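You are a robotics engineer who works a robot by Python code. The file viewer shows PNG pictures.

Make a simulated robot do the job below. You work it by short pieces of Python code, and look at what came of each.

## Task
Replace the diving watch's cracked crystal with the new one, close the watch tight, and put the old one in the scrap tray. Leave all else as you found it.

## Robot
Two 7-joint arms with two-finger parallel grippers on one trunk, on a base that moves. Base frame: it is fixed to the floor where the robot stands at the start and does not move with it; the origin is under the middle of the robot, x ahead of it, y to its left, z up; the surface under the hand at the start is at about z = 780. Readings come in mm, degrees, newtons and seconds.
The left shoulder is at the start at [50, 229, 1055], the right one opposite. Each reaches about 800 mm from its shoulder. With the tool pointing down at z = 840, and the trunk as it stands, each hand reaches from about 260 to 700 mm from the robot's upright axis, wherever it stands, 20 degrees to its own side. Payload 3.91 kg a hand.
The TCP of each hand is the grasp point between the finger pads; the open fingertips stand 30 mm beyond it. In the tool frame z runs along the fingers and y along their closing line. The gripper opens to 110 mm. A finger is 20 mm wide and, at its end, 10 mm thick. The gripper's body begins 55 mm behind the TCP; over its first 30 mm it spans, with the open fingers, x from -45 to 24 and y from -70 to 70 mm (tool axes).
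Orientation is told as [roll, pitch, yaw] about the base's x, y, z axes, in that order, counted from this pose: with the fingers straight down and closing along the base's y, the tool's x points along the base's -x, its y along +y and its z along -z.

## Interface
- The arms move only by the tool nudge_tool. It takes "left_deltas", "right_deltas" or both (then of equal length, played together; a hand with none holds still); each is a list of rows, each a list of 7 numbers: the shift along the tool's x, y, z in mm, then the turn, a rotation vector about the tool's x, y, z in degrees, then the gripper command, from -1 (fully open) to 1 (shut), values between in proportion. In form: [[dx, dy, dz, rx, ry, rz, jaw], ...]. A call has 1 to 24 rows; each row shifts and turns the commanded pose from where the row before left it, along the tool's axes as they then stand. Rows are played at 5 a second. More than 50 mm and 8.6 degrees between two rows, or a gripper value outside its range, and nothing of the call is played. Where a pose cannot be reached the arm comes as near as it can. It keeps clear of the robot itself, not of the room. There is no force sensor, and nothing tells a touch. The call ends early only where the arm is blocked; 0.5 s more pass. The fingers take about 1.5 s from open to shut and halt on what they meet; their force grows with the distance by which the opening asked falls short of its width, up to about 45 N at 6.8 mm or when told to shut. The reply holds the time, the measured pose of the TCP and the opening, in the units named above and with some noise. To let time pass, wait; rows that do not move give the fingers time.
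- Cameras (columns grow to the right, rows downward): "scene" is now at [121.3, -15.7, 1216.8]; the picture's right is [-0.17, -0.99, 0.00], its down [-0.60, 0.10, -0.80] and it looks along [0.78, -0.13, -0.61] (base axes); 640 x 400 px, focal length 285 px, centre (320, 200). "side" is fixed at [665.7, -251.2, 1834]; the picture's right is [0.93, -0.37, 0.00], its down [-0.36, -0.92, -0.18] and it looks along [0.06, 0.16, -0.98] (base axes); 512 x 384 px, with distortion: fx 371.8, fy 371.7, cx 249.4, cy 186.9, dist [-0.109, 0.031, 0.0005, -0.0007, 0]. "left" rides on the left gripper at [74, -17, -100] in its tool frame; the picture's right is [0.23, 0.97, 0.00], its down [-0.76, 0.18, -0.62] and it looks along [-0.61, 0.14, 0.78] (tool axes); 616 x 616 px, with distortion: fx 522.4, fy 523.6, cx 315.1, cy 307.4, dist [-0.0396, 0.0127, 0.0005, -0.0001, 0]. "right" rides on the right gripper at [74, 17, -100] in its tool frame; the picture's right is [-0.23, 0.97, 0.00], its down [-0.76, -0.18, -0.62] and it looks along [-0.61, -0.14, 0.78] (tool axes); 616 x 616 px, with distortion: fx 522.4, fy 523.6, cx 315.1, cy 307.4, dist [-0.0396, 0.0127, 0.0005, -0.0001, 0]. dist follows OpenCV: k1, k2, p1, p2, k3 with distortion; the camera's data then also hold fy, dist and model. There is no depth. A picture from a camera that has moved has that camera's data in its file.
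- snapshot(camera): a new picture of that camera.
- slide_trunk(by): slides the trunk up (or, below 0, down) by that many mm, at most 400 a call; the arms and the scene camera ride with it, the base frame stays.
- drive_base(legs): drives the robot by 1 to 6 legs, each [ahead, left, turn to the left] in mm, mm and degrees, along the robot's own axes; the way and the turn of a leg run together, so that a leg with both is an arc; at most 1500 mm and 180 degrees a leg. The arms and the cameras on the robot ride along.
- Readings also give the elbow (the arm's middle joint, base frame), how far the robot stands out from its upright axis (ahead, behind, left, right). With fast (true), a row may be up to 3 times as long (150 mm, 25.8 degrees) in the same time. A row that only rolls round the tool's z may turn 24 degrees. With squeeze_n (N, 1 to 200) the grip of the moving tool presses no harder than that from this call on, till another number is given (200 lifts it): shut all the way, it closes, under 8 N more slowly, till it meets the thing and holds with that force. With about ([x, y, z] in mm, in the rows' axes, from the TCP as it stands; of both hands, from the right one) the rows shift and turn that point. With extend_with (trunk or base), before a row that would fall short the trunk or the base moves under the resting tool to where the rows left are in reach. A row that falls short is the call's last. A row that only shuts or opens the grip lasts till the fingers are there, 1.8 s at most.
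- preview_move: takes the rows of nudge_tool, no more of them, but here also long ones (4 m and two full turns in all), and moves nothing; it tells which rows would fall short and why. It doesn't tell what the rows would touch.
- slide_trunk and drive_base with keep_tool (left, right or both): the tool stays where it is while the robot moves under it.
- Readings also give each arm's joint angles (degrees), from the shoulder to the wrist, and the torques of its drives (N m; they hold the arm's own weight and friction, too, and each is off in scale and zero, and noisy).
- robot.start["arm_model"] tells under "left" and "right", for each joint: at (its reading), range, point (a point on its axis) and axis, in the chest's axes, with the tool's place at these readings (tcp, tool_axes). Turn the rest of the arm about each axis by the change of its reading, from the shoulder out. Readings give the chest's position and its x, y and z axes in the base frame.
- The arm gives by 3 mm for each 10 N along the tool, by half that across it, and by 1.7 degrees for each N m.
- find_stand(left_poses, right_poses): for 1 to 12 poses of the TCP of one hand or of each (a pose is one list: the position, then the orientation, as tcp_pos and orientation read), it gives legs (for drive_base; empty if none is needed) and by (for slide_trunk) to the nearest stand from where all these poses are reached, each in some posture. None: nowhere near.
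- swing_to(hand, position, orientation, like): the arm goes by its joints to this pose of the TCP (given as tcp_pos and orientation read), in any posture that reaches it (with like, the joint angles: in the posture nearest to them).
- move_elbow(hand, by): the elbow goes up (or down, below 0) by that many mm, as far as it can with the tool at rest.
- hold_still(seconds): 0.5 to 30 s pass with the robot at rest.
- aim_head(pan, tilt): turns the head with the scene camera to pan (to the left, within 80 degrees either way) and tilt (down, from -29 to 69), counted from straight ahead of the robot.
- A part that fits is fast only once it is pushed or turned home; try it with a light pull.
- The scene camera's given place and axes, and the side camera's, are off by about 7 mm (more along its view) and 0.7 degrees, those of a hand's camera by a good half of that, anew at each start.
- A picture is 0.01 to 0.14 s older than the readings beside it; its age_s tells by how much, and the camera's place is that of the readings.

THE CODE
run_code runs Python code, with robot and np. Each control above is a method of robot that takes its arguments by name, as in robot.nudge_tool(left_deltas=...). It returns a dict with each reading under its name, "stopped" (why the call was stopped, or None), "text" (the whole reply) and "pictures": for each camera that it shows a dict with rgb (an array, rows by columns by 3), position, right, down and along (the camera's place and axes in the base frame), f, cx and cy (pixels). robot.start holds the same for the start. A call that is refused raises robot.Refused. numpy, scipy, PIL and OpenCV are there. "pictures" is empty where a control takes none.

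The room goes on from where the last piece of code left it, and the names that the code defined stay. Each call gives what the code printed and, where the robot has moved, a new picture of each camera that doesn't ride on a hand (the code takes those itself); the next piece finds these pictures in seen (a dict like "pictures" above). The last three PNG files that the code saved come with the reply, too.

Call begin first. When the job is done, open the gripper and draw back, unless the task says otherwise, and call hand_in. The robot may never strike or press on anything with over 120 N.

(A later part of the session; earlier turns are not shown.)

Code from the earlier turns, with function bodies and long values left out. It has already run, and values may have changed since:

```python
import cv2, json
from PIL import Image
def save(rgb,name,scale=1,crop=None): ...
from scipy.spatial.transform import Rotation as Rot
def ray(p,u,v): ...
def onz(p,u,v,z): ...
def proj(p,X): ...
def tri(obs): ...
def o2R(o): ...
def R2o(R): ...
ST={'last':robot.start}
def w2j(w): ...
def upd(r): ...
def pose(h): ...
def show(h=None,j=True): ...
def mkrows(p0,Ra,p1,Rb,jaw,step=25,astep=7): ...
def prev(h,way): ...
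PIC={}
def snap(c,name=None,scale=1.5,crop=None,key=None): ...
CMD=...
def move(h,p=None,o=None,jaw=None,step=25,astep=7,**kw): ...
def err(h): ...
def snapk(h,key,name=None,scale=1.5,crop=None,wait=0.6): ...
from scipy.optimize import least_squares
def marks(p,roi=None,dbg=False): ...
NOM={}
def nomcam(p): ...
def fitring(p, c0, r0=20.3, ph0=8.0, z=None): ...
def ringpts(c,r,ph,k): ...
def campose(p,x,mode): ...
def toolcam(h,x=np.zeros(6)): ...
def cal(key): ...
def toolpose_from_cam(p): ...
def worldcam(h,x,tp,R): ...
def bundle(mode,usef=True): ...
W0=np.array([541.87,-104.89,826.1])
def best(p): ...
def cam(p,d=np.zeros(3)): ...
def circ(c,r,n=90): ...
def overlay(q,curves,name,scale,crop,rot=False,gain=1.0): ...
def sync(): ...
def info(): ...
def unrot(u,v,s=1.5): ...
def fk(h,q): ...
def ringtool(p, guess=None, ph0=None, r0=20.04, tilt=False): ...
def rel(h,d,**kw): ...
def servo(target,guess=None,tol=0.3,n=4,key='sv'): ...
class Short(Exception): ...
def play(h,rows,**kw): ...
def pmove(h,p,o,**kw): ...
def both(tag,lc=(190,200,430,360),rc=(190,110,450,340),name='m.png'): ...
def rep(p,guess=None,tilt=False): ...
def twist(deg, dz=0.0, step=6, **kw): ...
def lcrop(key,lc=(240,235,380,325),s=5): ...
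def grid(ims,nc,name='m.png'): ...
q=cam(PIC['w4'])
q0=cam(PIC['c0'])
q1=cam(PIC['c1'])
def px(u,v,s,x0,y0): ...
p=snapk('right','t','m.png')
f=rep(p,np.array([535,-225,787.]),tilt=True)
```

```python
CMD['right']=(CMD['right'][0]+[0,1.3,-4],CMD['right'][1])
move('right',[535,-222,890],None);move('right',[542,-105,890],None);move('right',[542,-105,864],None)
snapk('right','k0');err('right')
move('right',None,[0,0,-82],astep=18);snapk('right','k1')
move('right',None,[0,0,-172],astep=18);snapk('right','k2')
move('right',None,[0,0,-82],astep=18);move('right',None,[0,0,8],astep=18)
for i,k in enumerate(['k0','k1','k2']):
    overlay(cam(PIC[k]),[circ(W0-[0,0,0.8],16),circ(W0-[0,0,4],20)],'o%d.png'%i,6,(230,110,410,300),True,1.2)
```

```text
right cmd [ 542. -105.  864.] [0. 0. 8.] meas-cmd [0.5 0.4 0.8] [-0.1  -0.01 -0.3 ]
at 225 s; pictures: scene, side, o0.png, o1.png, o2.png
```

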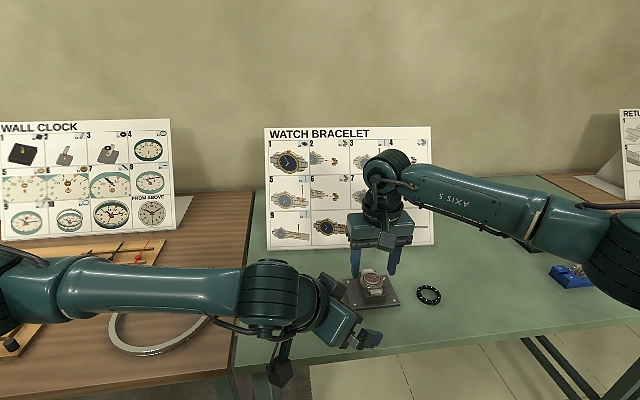

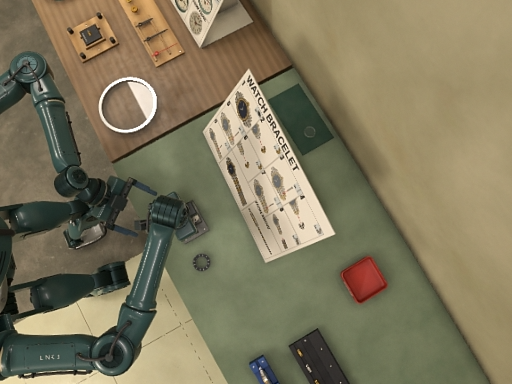

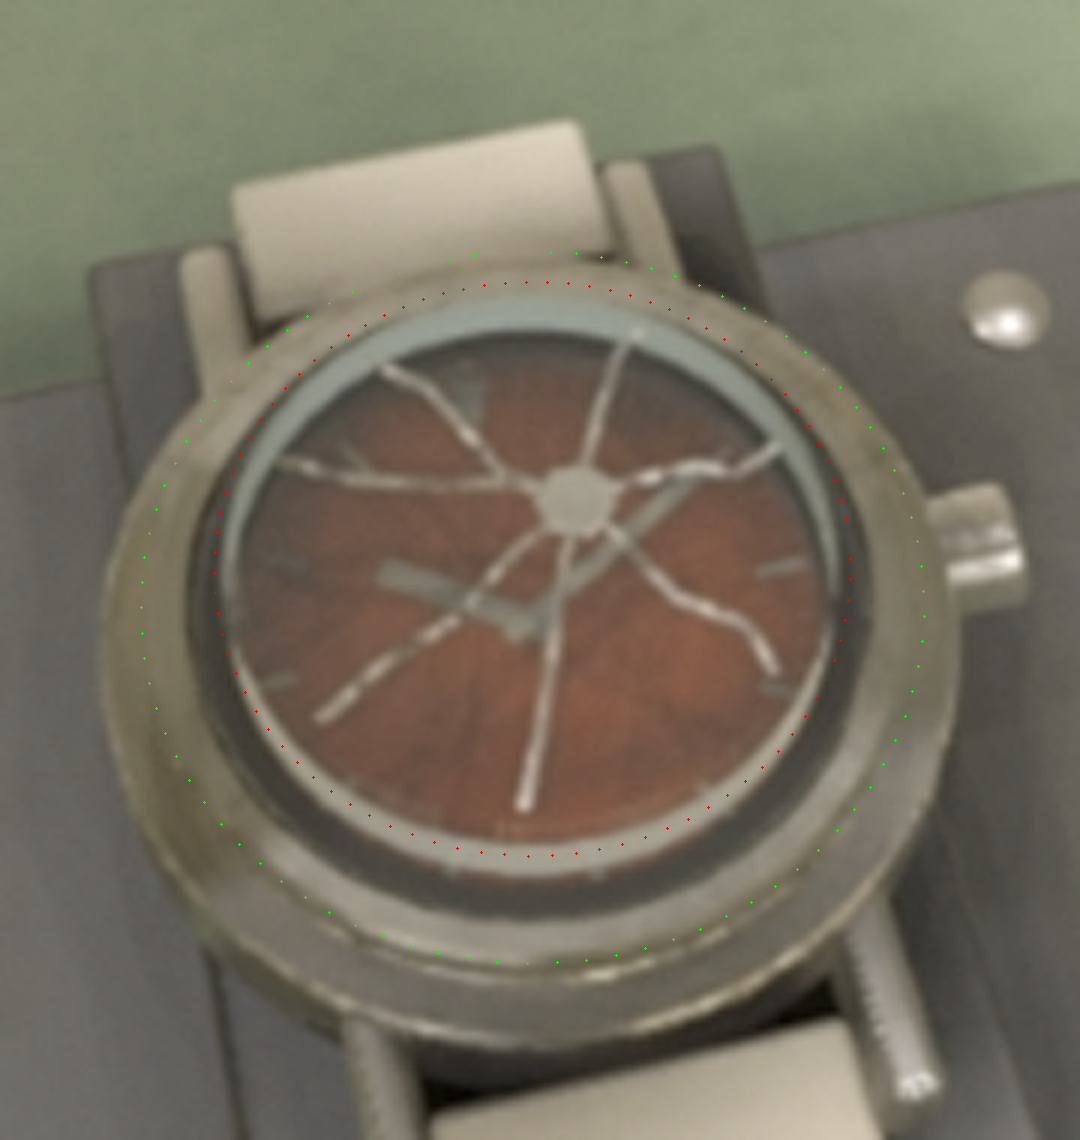

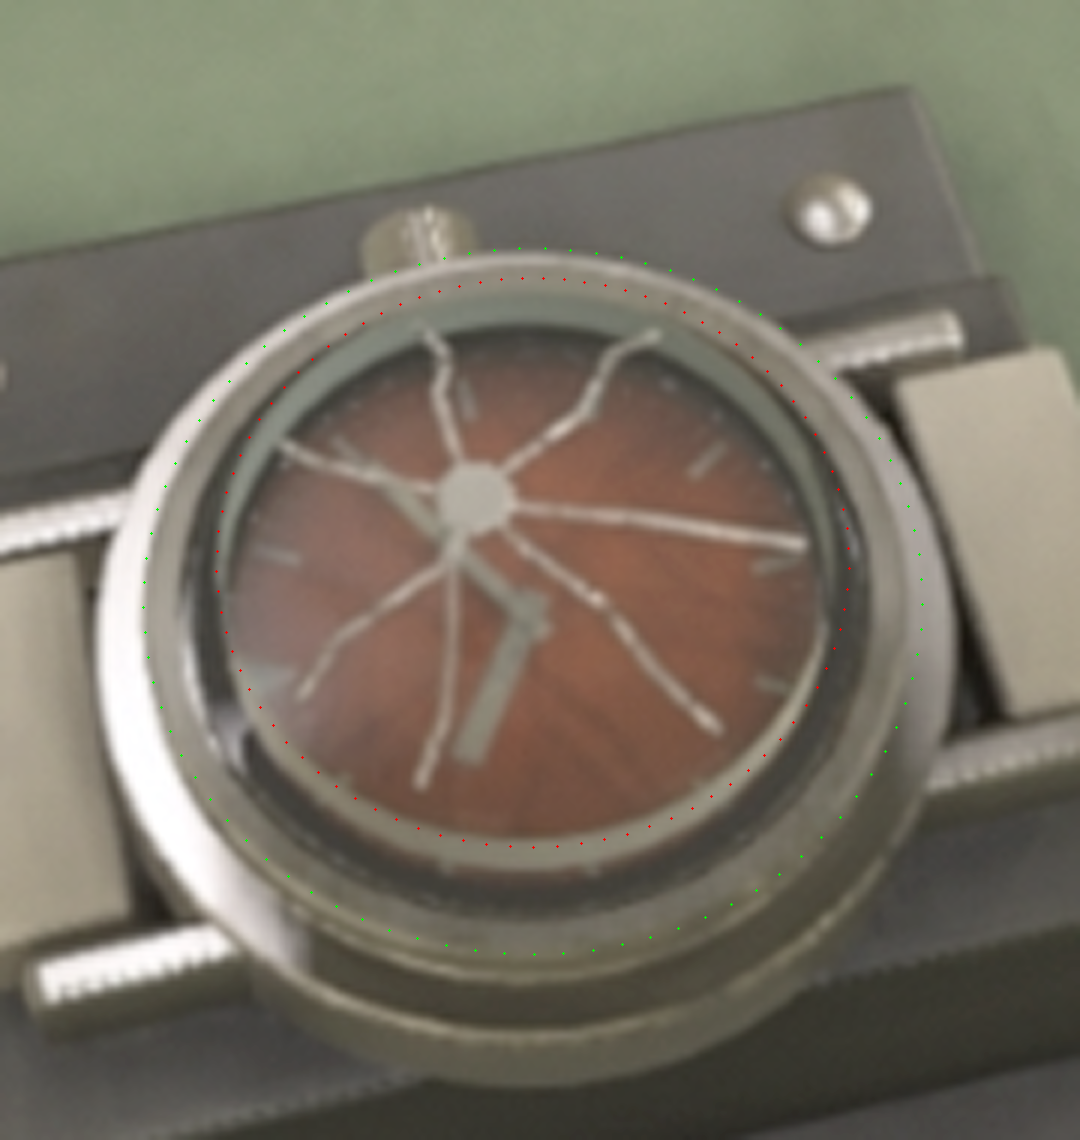

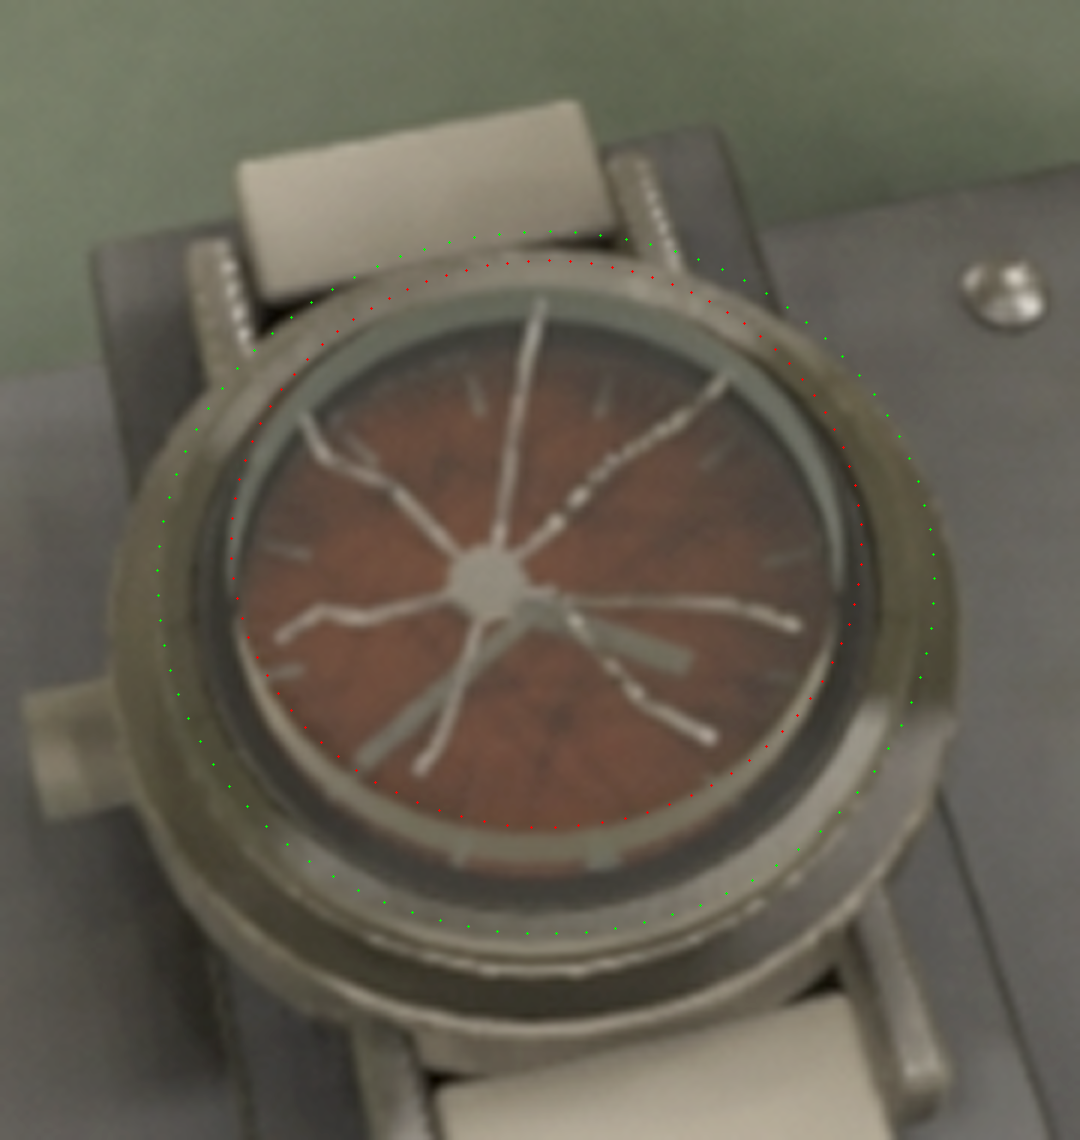

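```python
PIC['lref0']=snapk('left','lref0')
LP=(CMD['left'][0].copy(),CMD['left'][1].copy())
move('right',[542,-150,920],None);move('right',[560,-220,920],None)
pmove('left',[520,-95,852],[0,-45,-45]);show('left')
p=snapk('left','lref1');save(p['rgb'][::-1,::-1],'l0.png',1.5)
ts=[nomcam(PIC[k]) for k in PIC if PIC[k].get('hand')=='left']
print(len(ts),np.mean([t[0] for t in ts],0));NOM['left']=(np.array([74.,-17,-100]),Rot.from_matrix([t[1] for t in ts]).mean().as_matrix())
u,v=proj(cam(p),W0-[0,0,5])[0].astype(int)
overlay(cam(p),[],'l1.png',7,(u-110,v-65,u+110,v+65),True,1.1);
```

```text
left t 229.6 [519.9, -93.4, 851.5] [0.0, -44.8, -45.4] w 110.0 stopped None
   q [79.7, 15.4, -91.1, 94.1, -130.2, 51.5, -134.9] tau [15.2, 0.24, 5.62, 1.3, -0.56, -0.3, 0.16] elb [347.3, 291.4, 1003.9]
22 [  74.13  -17.1  -100.65]
at 230 s; pictures: scene, side, l0.png, l1.png
```

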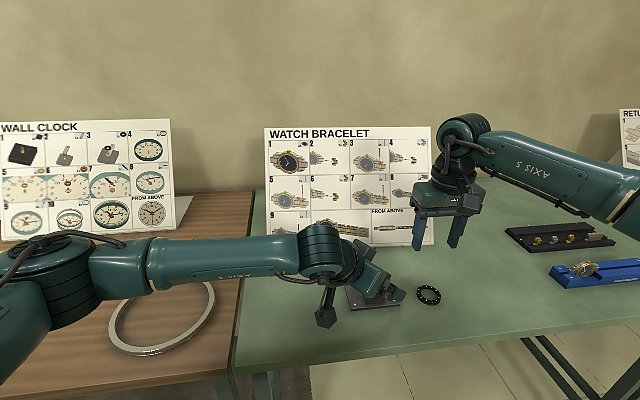

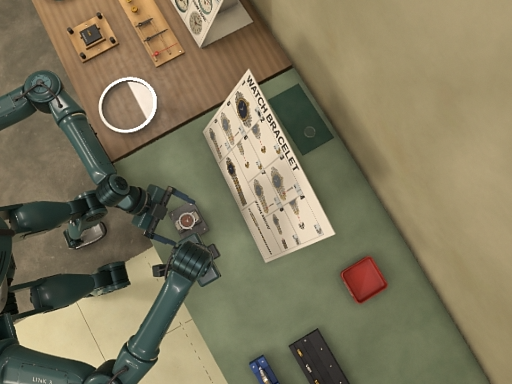

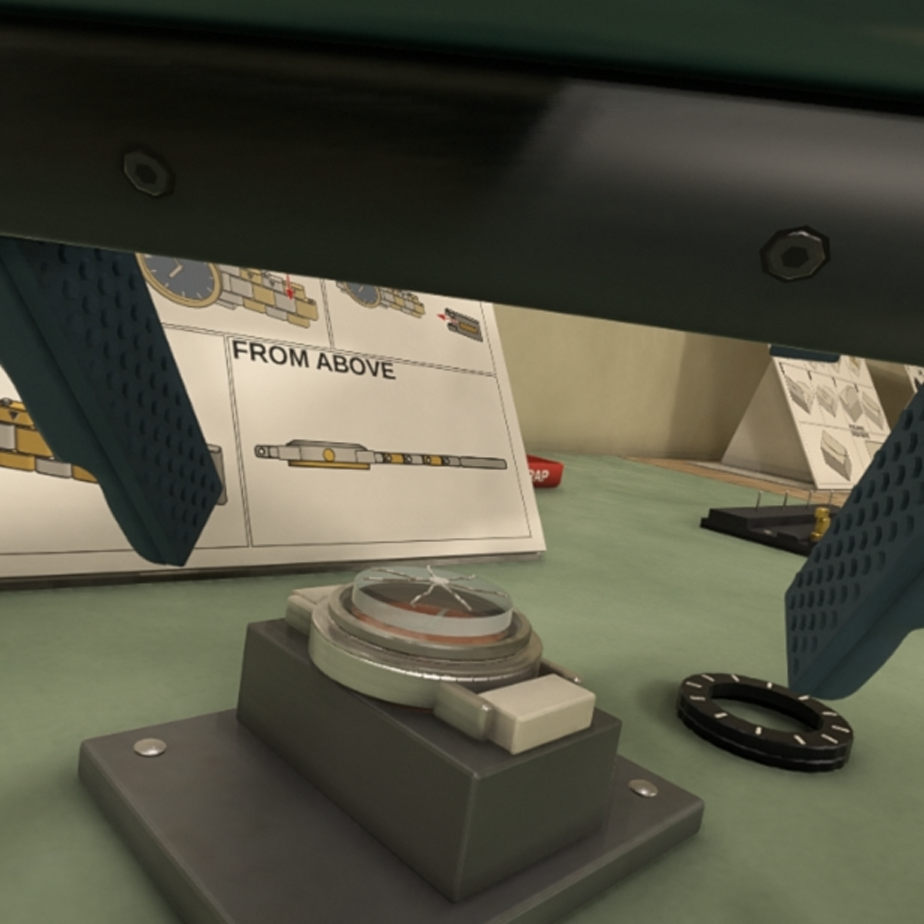

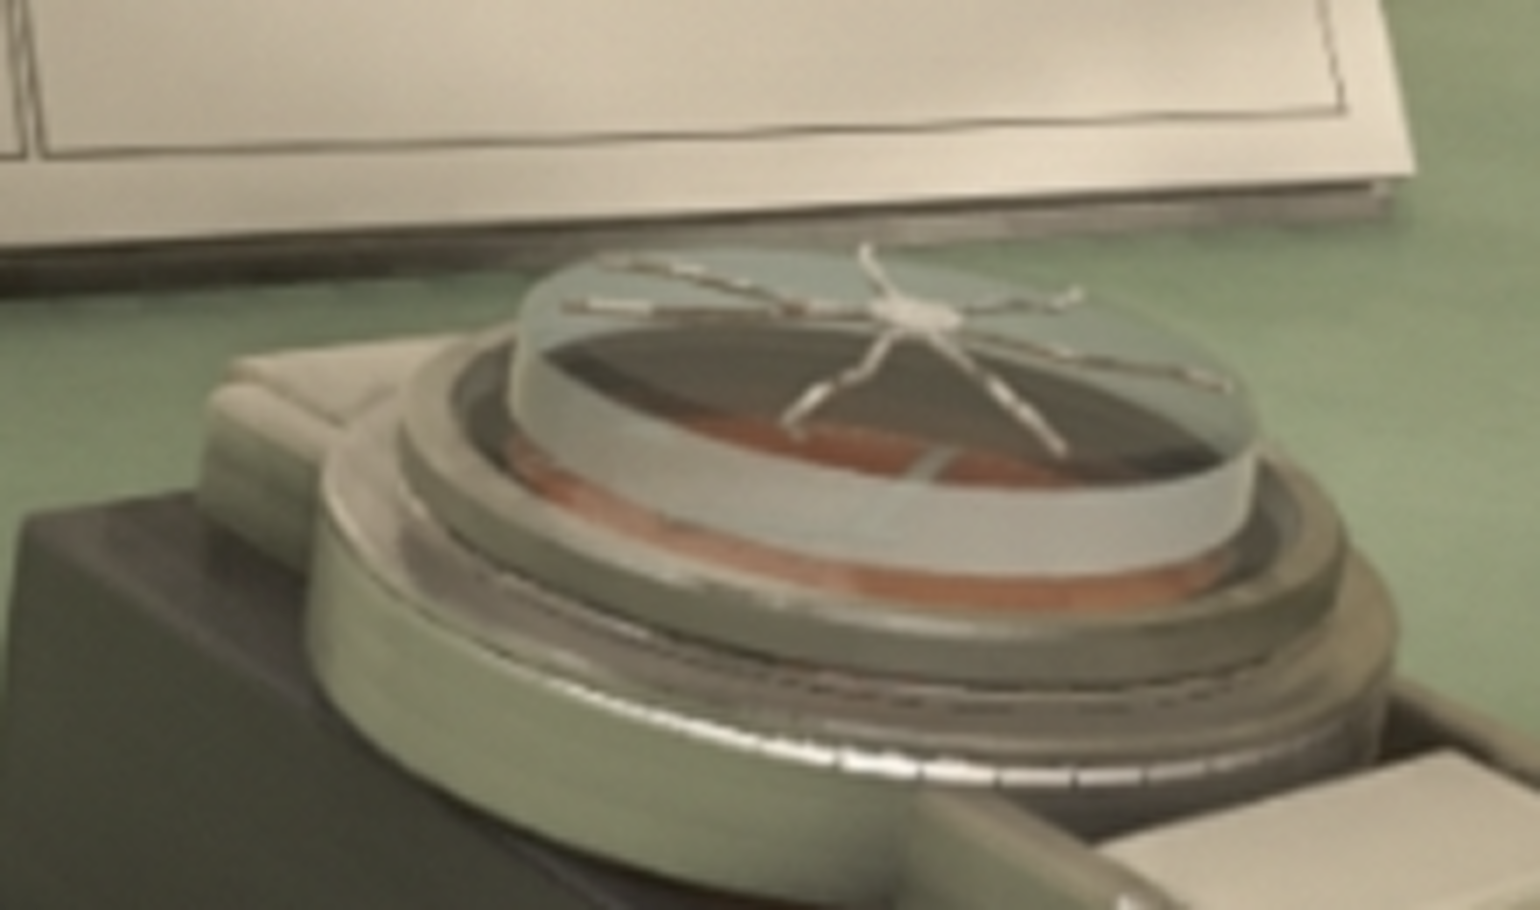

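```python
q=cam(PIC['lref1']);u0,v0=proj(q,W0-[0,0,5])[0].astype(int)
def unr(u,v,s,crop): 
    x0,y0,x1,y1=crop;return px((x1-x0)*s-1-u,(y1-y0)*s-1-v,s,x0,y0)
cr=(u0-110,v0-65,u0+110,v0+65)
G={'ctop':[(518,325),(1000,490),(1258,435),(720,248),(700,435),(1180,480),(560,365),(560,272),(1120,325)],
'cbot':[(510,400),(1000,578),(1250,515),(700,520),(1180,563),(560,455)],
'nout':[(400,400),(1000,632),(1345,525),(600,555),(1250,605),(470,490)],
'nin':[(450,400),(1000,608),(1305,520),(600,528),(1220,582)],
'case':[(322,480),(1000,775),(1400,630),(600,690),(1250,750),(400,588)]}
names=list(G)
def f(x):
    res=[]
    for i,n in enumerate(names):
        r_,z=x[2+2*i:4+2*i];uv=proj(q,circ([x[0],x[1],z],r_,1440))
        for a in G[n]:
            pt=np.array(unr(*a,7,cr));d=np.linalg.norm(uv-pt,axis=1);j=d.argmin();t=uv[(j+1)%1440]-uv[j-1];t/=np.linalg.norm(t);res.append(t[0]*(pt-uv[j])[1]-t[1]*(pt-uv[j])[0])
    return np.r_[res,(x[10]-23.0)*5]
s=least_squares(f,[542,-105,15.5,825,15.5,822,20,821,17.5,821,23,818],diff_step=1e-4)
print(s.x,np.abs(s.fun).max())
pmove('left',LP[0],LP[1])
```

```text
[ 540.25 -109.69   15.7   825.2    15.92  821.95   20.15  821.32   18.23
  821.56   23.    817.3 ] 1.4068695156915576
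at 232 s; pictures: scene, side
```

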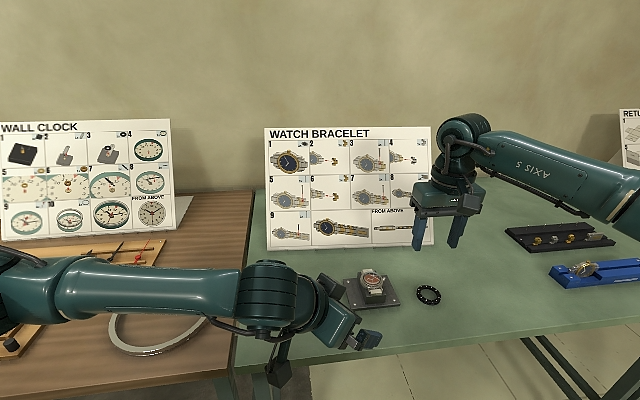

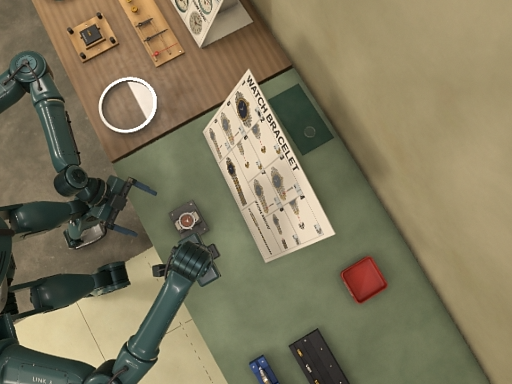

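```python
cr=(230,110,410,300)
print('dot',tri([(cam(PIC['k0']),*unr(577,500,6,cr)),(cam(PIC['k1']),*unr(476,497,6,cr)),(cam(PIC['k2']),*unr(487,581,6,cr))]))
def rectify(q,c,half=26,s=16,gain=1.0):
    n=int(2*half*s);g=(np.arange(n)+.5)/s-half
    YY,XX=np.meshgrid(-g,-g)   # picture: up=+x, left=+y
    Pw=np.c_[c[0]+XX.ravel(),c[1]+YY.ravel(),np.full(n*n,c[2])]
    uv=fproj(q,Pw).reshape(n,n,2).astype(np.float32)
    im=cv2.remap(q['rgb'],uv[...,0],uv[...,1],cv2.INTER_CUBIC)
    return (255*(im/255.)**(1/gain)).astype(np.uint8)
def fproj(q,X):
    c=(np.atleast_2d(X)-q['position'])@np.array([q['right'],q['down'],q['along']]).T
    x=c[:,0]/c[:,2];y=c[:,1]/c[:,2];k1,k2,p1,p2,k3=q['dist'];r2=x*x+y*y;d=1+k1*r2+k2*r2*r2
    return np.c_[q['f']*(x*d+2*p1*x*y+p2*(r2+2*x*x))+q['cx'],q['fy']*(y*d+p1*(r2+2*y*y)+2*p2*x*y)+q['cy']]
def rings(im,rs,s=16,col=(0,255,0),c=(0,0)):
    n=im.shape[0]
    for r_ in rs:
        for a in np.linspace(0,2*np.pi,72,endpoint=False):
            cv2.circle(im,(int(round(n/2-.5-c[1]*s+r_*s*np.cos(a))),int(round(n/2-.5-c[0]*s+r_*s*np.sin(a)))),1,col,-1)
    return im
move('right',[542,-150,900],None);move('right',[542,-105,880],None,jaw=w2j(44));move('right',[542,-105,860],None)
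p=snapk('right','k3');print(best(p)[0])
grid([rings(rectify(cam(PIC[k]),[541.9,-104.9,825],gain=1.2),[15.7]) for k in ('k0','k1','k2','k3')],2)
```

```text
dot (array([ 544.56, -107.82,  825.24]), [0.4, 0.1, 0.3])
[ 540.89 -106.21  860.16]
at 235 s; pictures: scene, side, m.png
```

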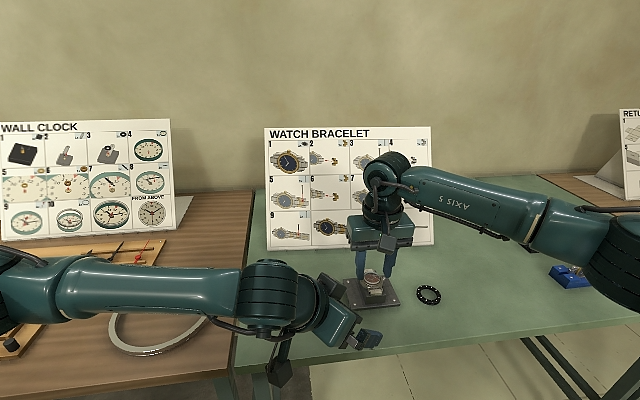

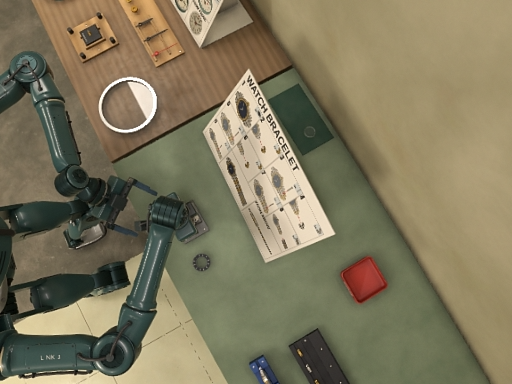

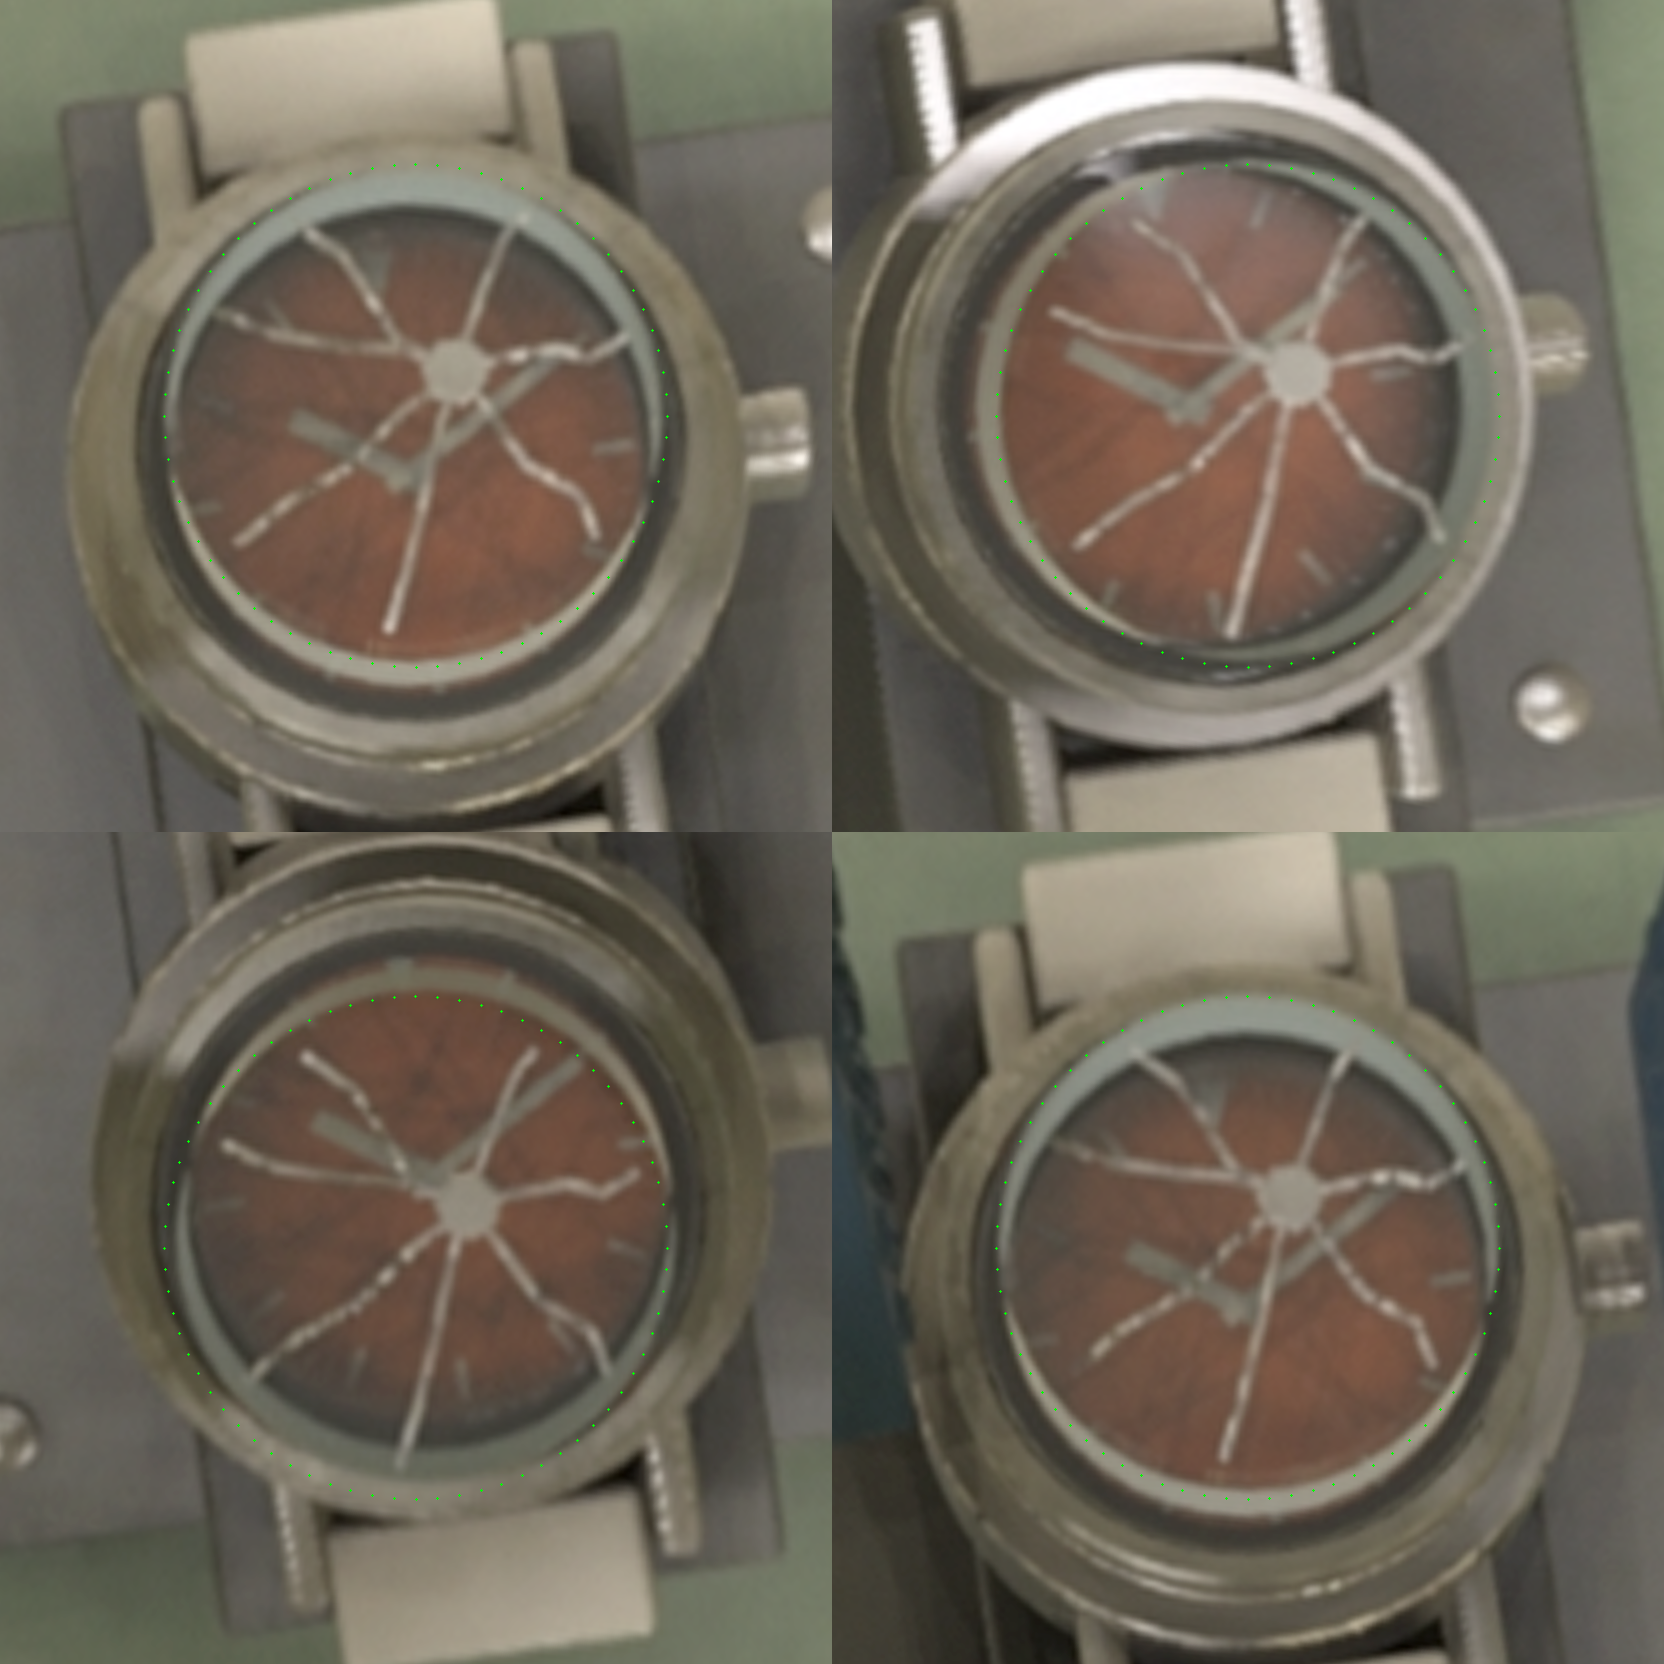

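```python
rel('right',[1.2,1.3,-5],step=3)
p=snapk('right','k4');print(best(p)[0],p['tcp']);err('right')
def look(key,z,rs=(15.4,),c=None,lc=(240,235,380,325),name='m.png',wait=0.5):
    p=snapk('right',key,wait=wait);tp=best(p)[0];print('tcp',tp,'w',p['w'],'tau',ST['last']['right_joint torques'])
    a=rings(rectify(cam(p),[tp[0],tp[1],z if c is None else tp[2]-c],gain=1.2),rs)
    b=lcrop(key+'l',lc,7);im=np.zeros((max(a.shape[0],b.shape[0]),a.shape[1]+b.shape[1],3),np.uint8);im[:a.shape[0],:a.shape[1]]=a;im[:b.shape[0],a.shape[1]:]=b
    if name: Image.fromarray(im).save(name)
    return im
look('k4',825.1);
```

```text
[ 543.43 -104.87  855.36] [ 543.4 -105.1  855.3]
right cmd [ 543.2 -103.7  855. ] [0. 0. 8.] meas-cmd [ 0.2 -1.4  0.3] [ 0.13 -0.18  0.  ]
tcp [ 543.43 -104.98  855.47] w 44.3 tau [11.31, 1.38, 4.7, 0.0, -0.06, -0.09, 0.07]
at 237 s; pictures: scene, side, m.png
```

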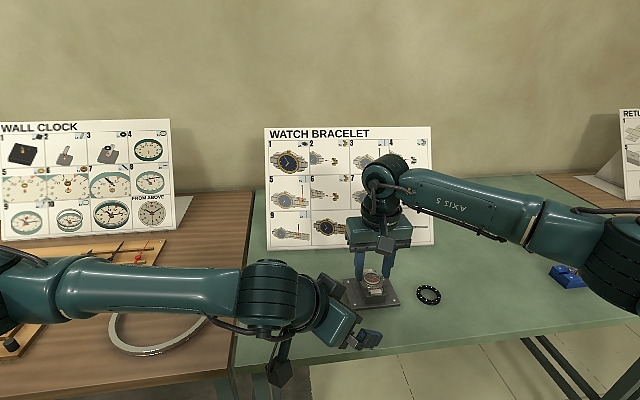

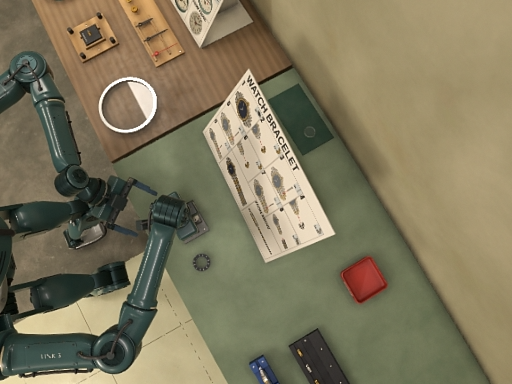

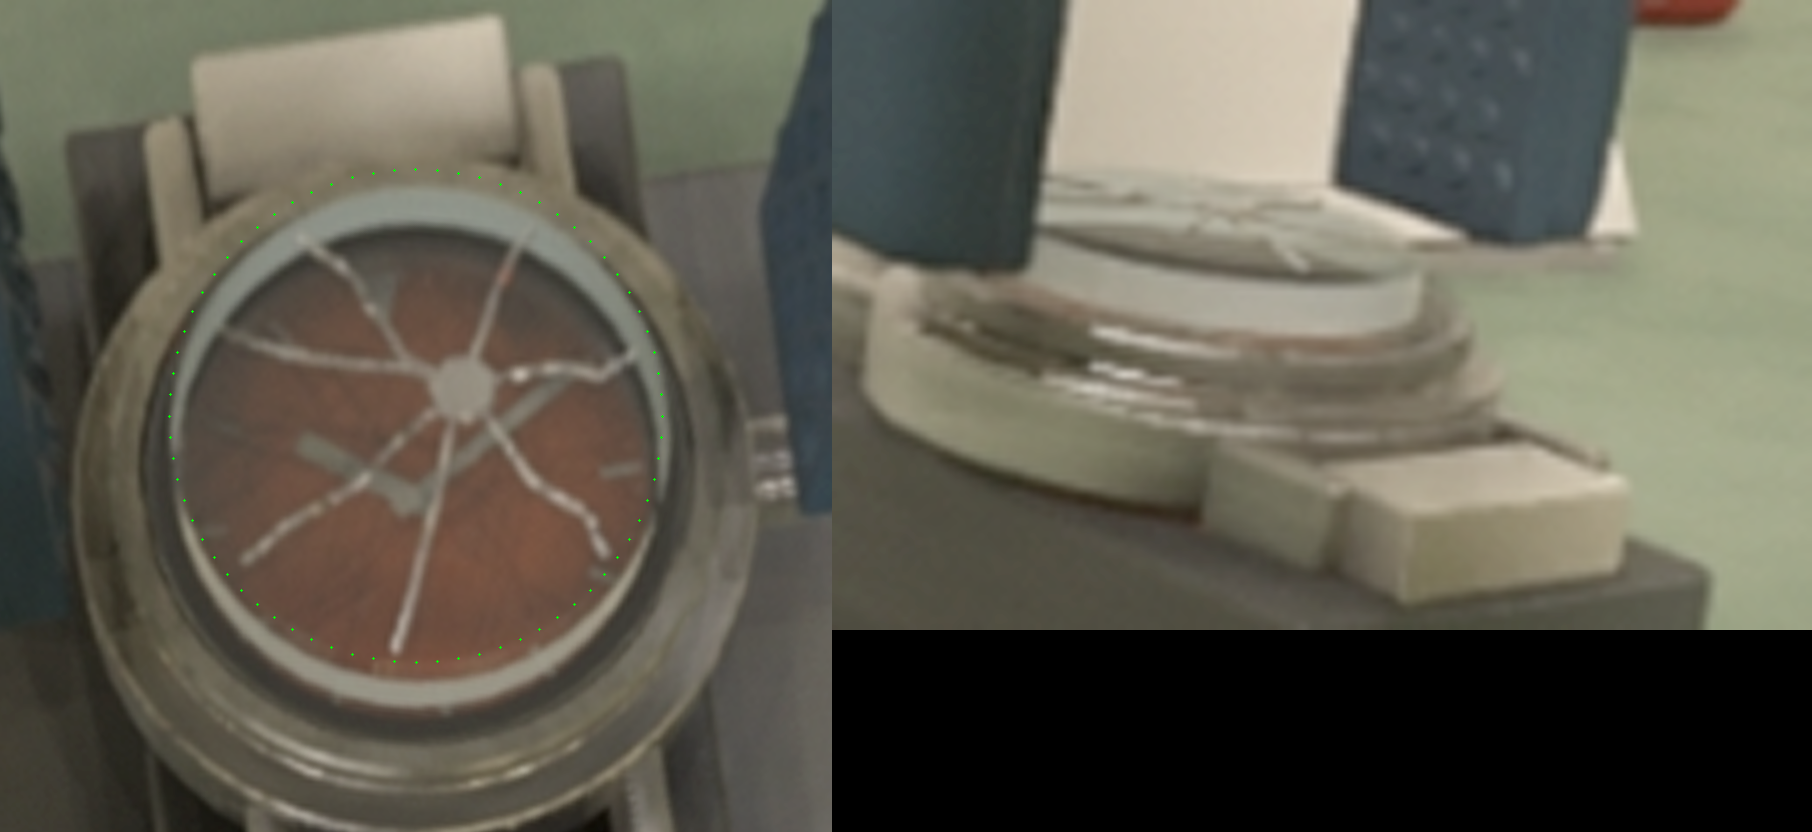

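```python
rel('right',[-0.9,-0.3,-3],step=2)
look('k5',825.1);
```

```text
tcp [ 542.34 -104.22  851.75] w 44.3 tau [11.36, 0.46, 4.0, -0.04, -0.02, -0.15, 0.07]
at 238 s; pictures: scene, side, m.png
```

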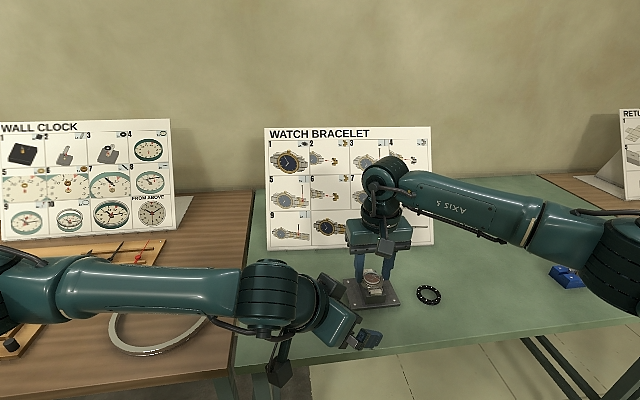

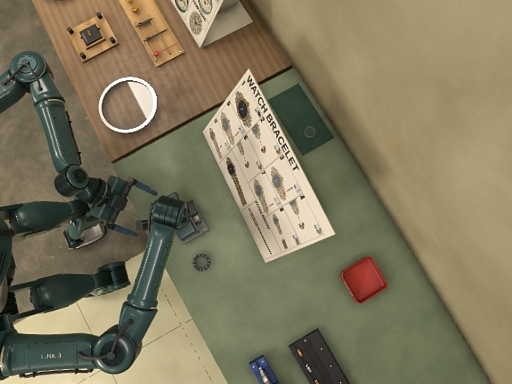

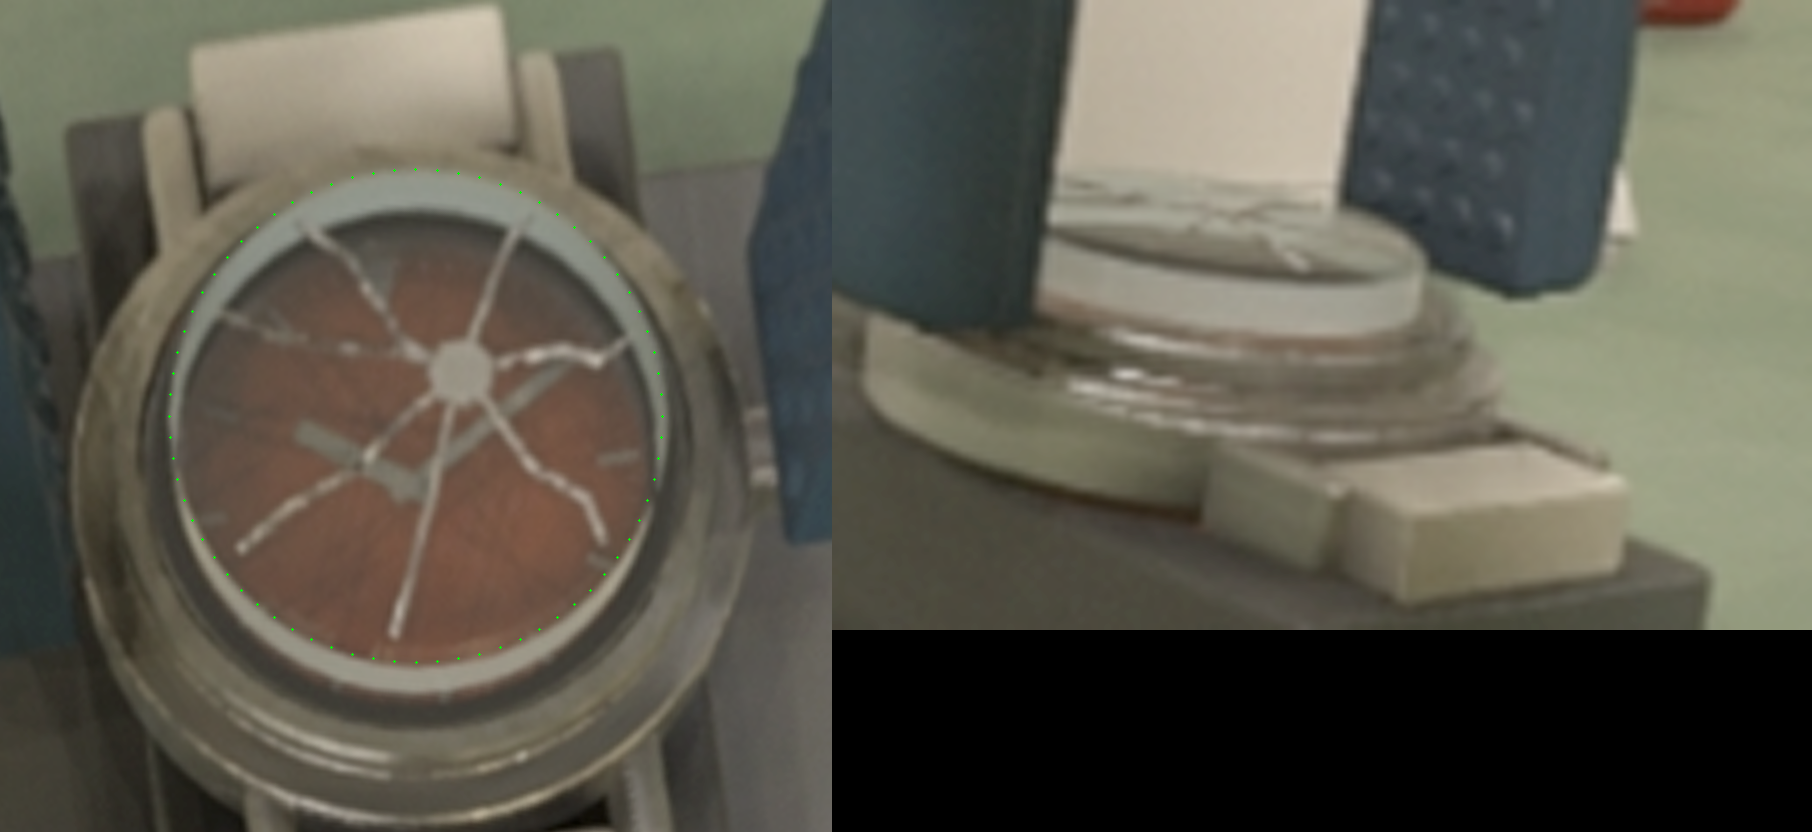

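```python
play('right',[[0,0,0,0,0,0,1]],squeeze_n=12)
look('k6',825.1,wait=0.8);
```

```text
tcp [ 542.29 -104.18  852.1 ] w 29.6 tau [11.21, 0.98, 4.32, -0.07, -0.1, -0.16, 0.09]
at 240 s; pictures: scene, side, m.png
```

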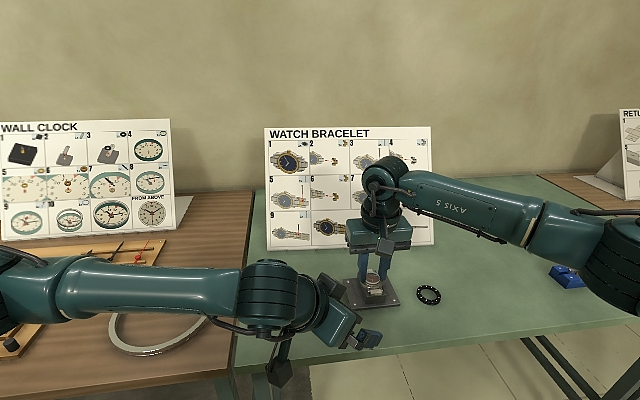

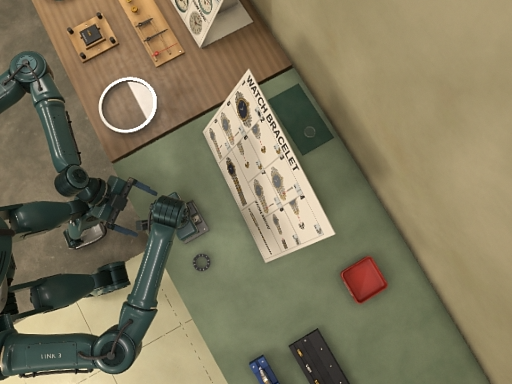

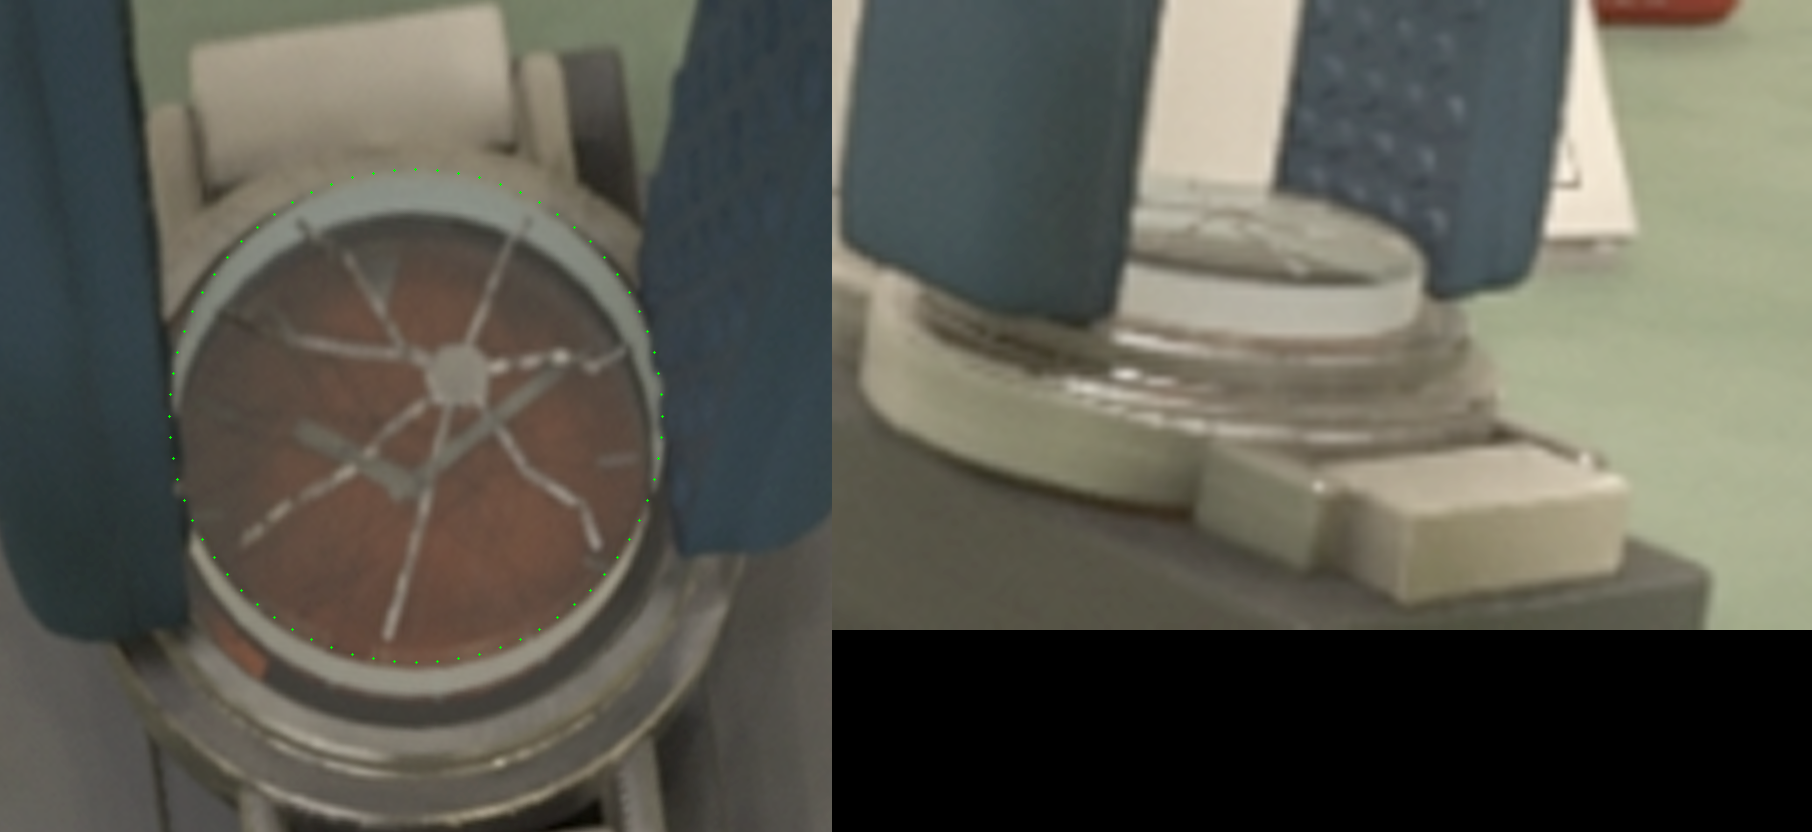

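```python
rel('right',[0,0,3],step=1);a=look('k7',None,c=27.0,name=None)
rel('right',[0,0,4],step=2);b=look('k8',None,c=27.0,name=None)
grid([a,b],1)
```

```text
tcp [ 542.12 -104.71  854.44] w 29.6 tau [11.35, 1.12, 4.83, -0.21, -0.05, -0.2, 0.02]
tcp [ 542.47 -103.73  858.6 ] w 29.6 tau [11.47, 0.52, 4.31, 0.23, -0.13, -0.07, 0.09]
at 243 s; pictures: scene, side, m.png
```

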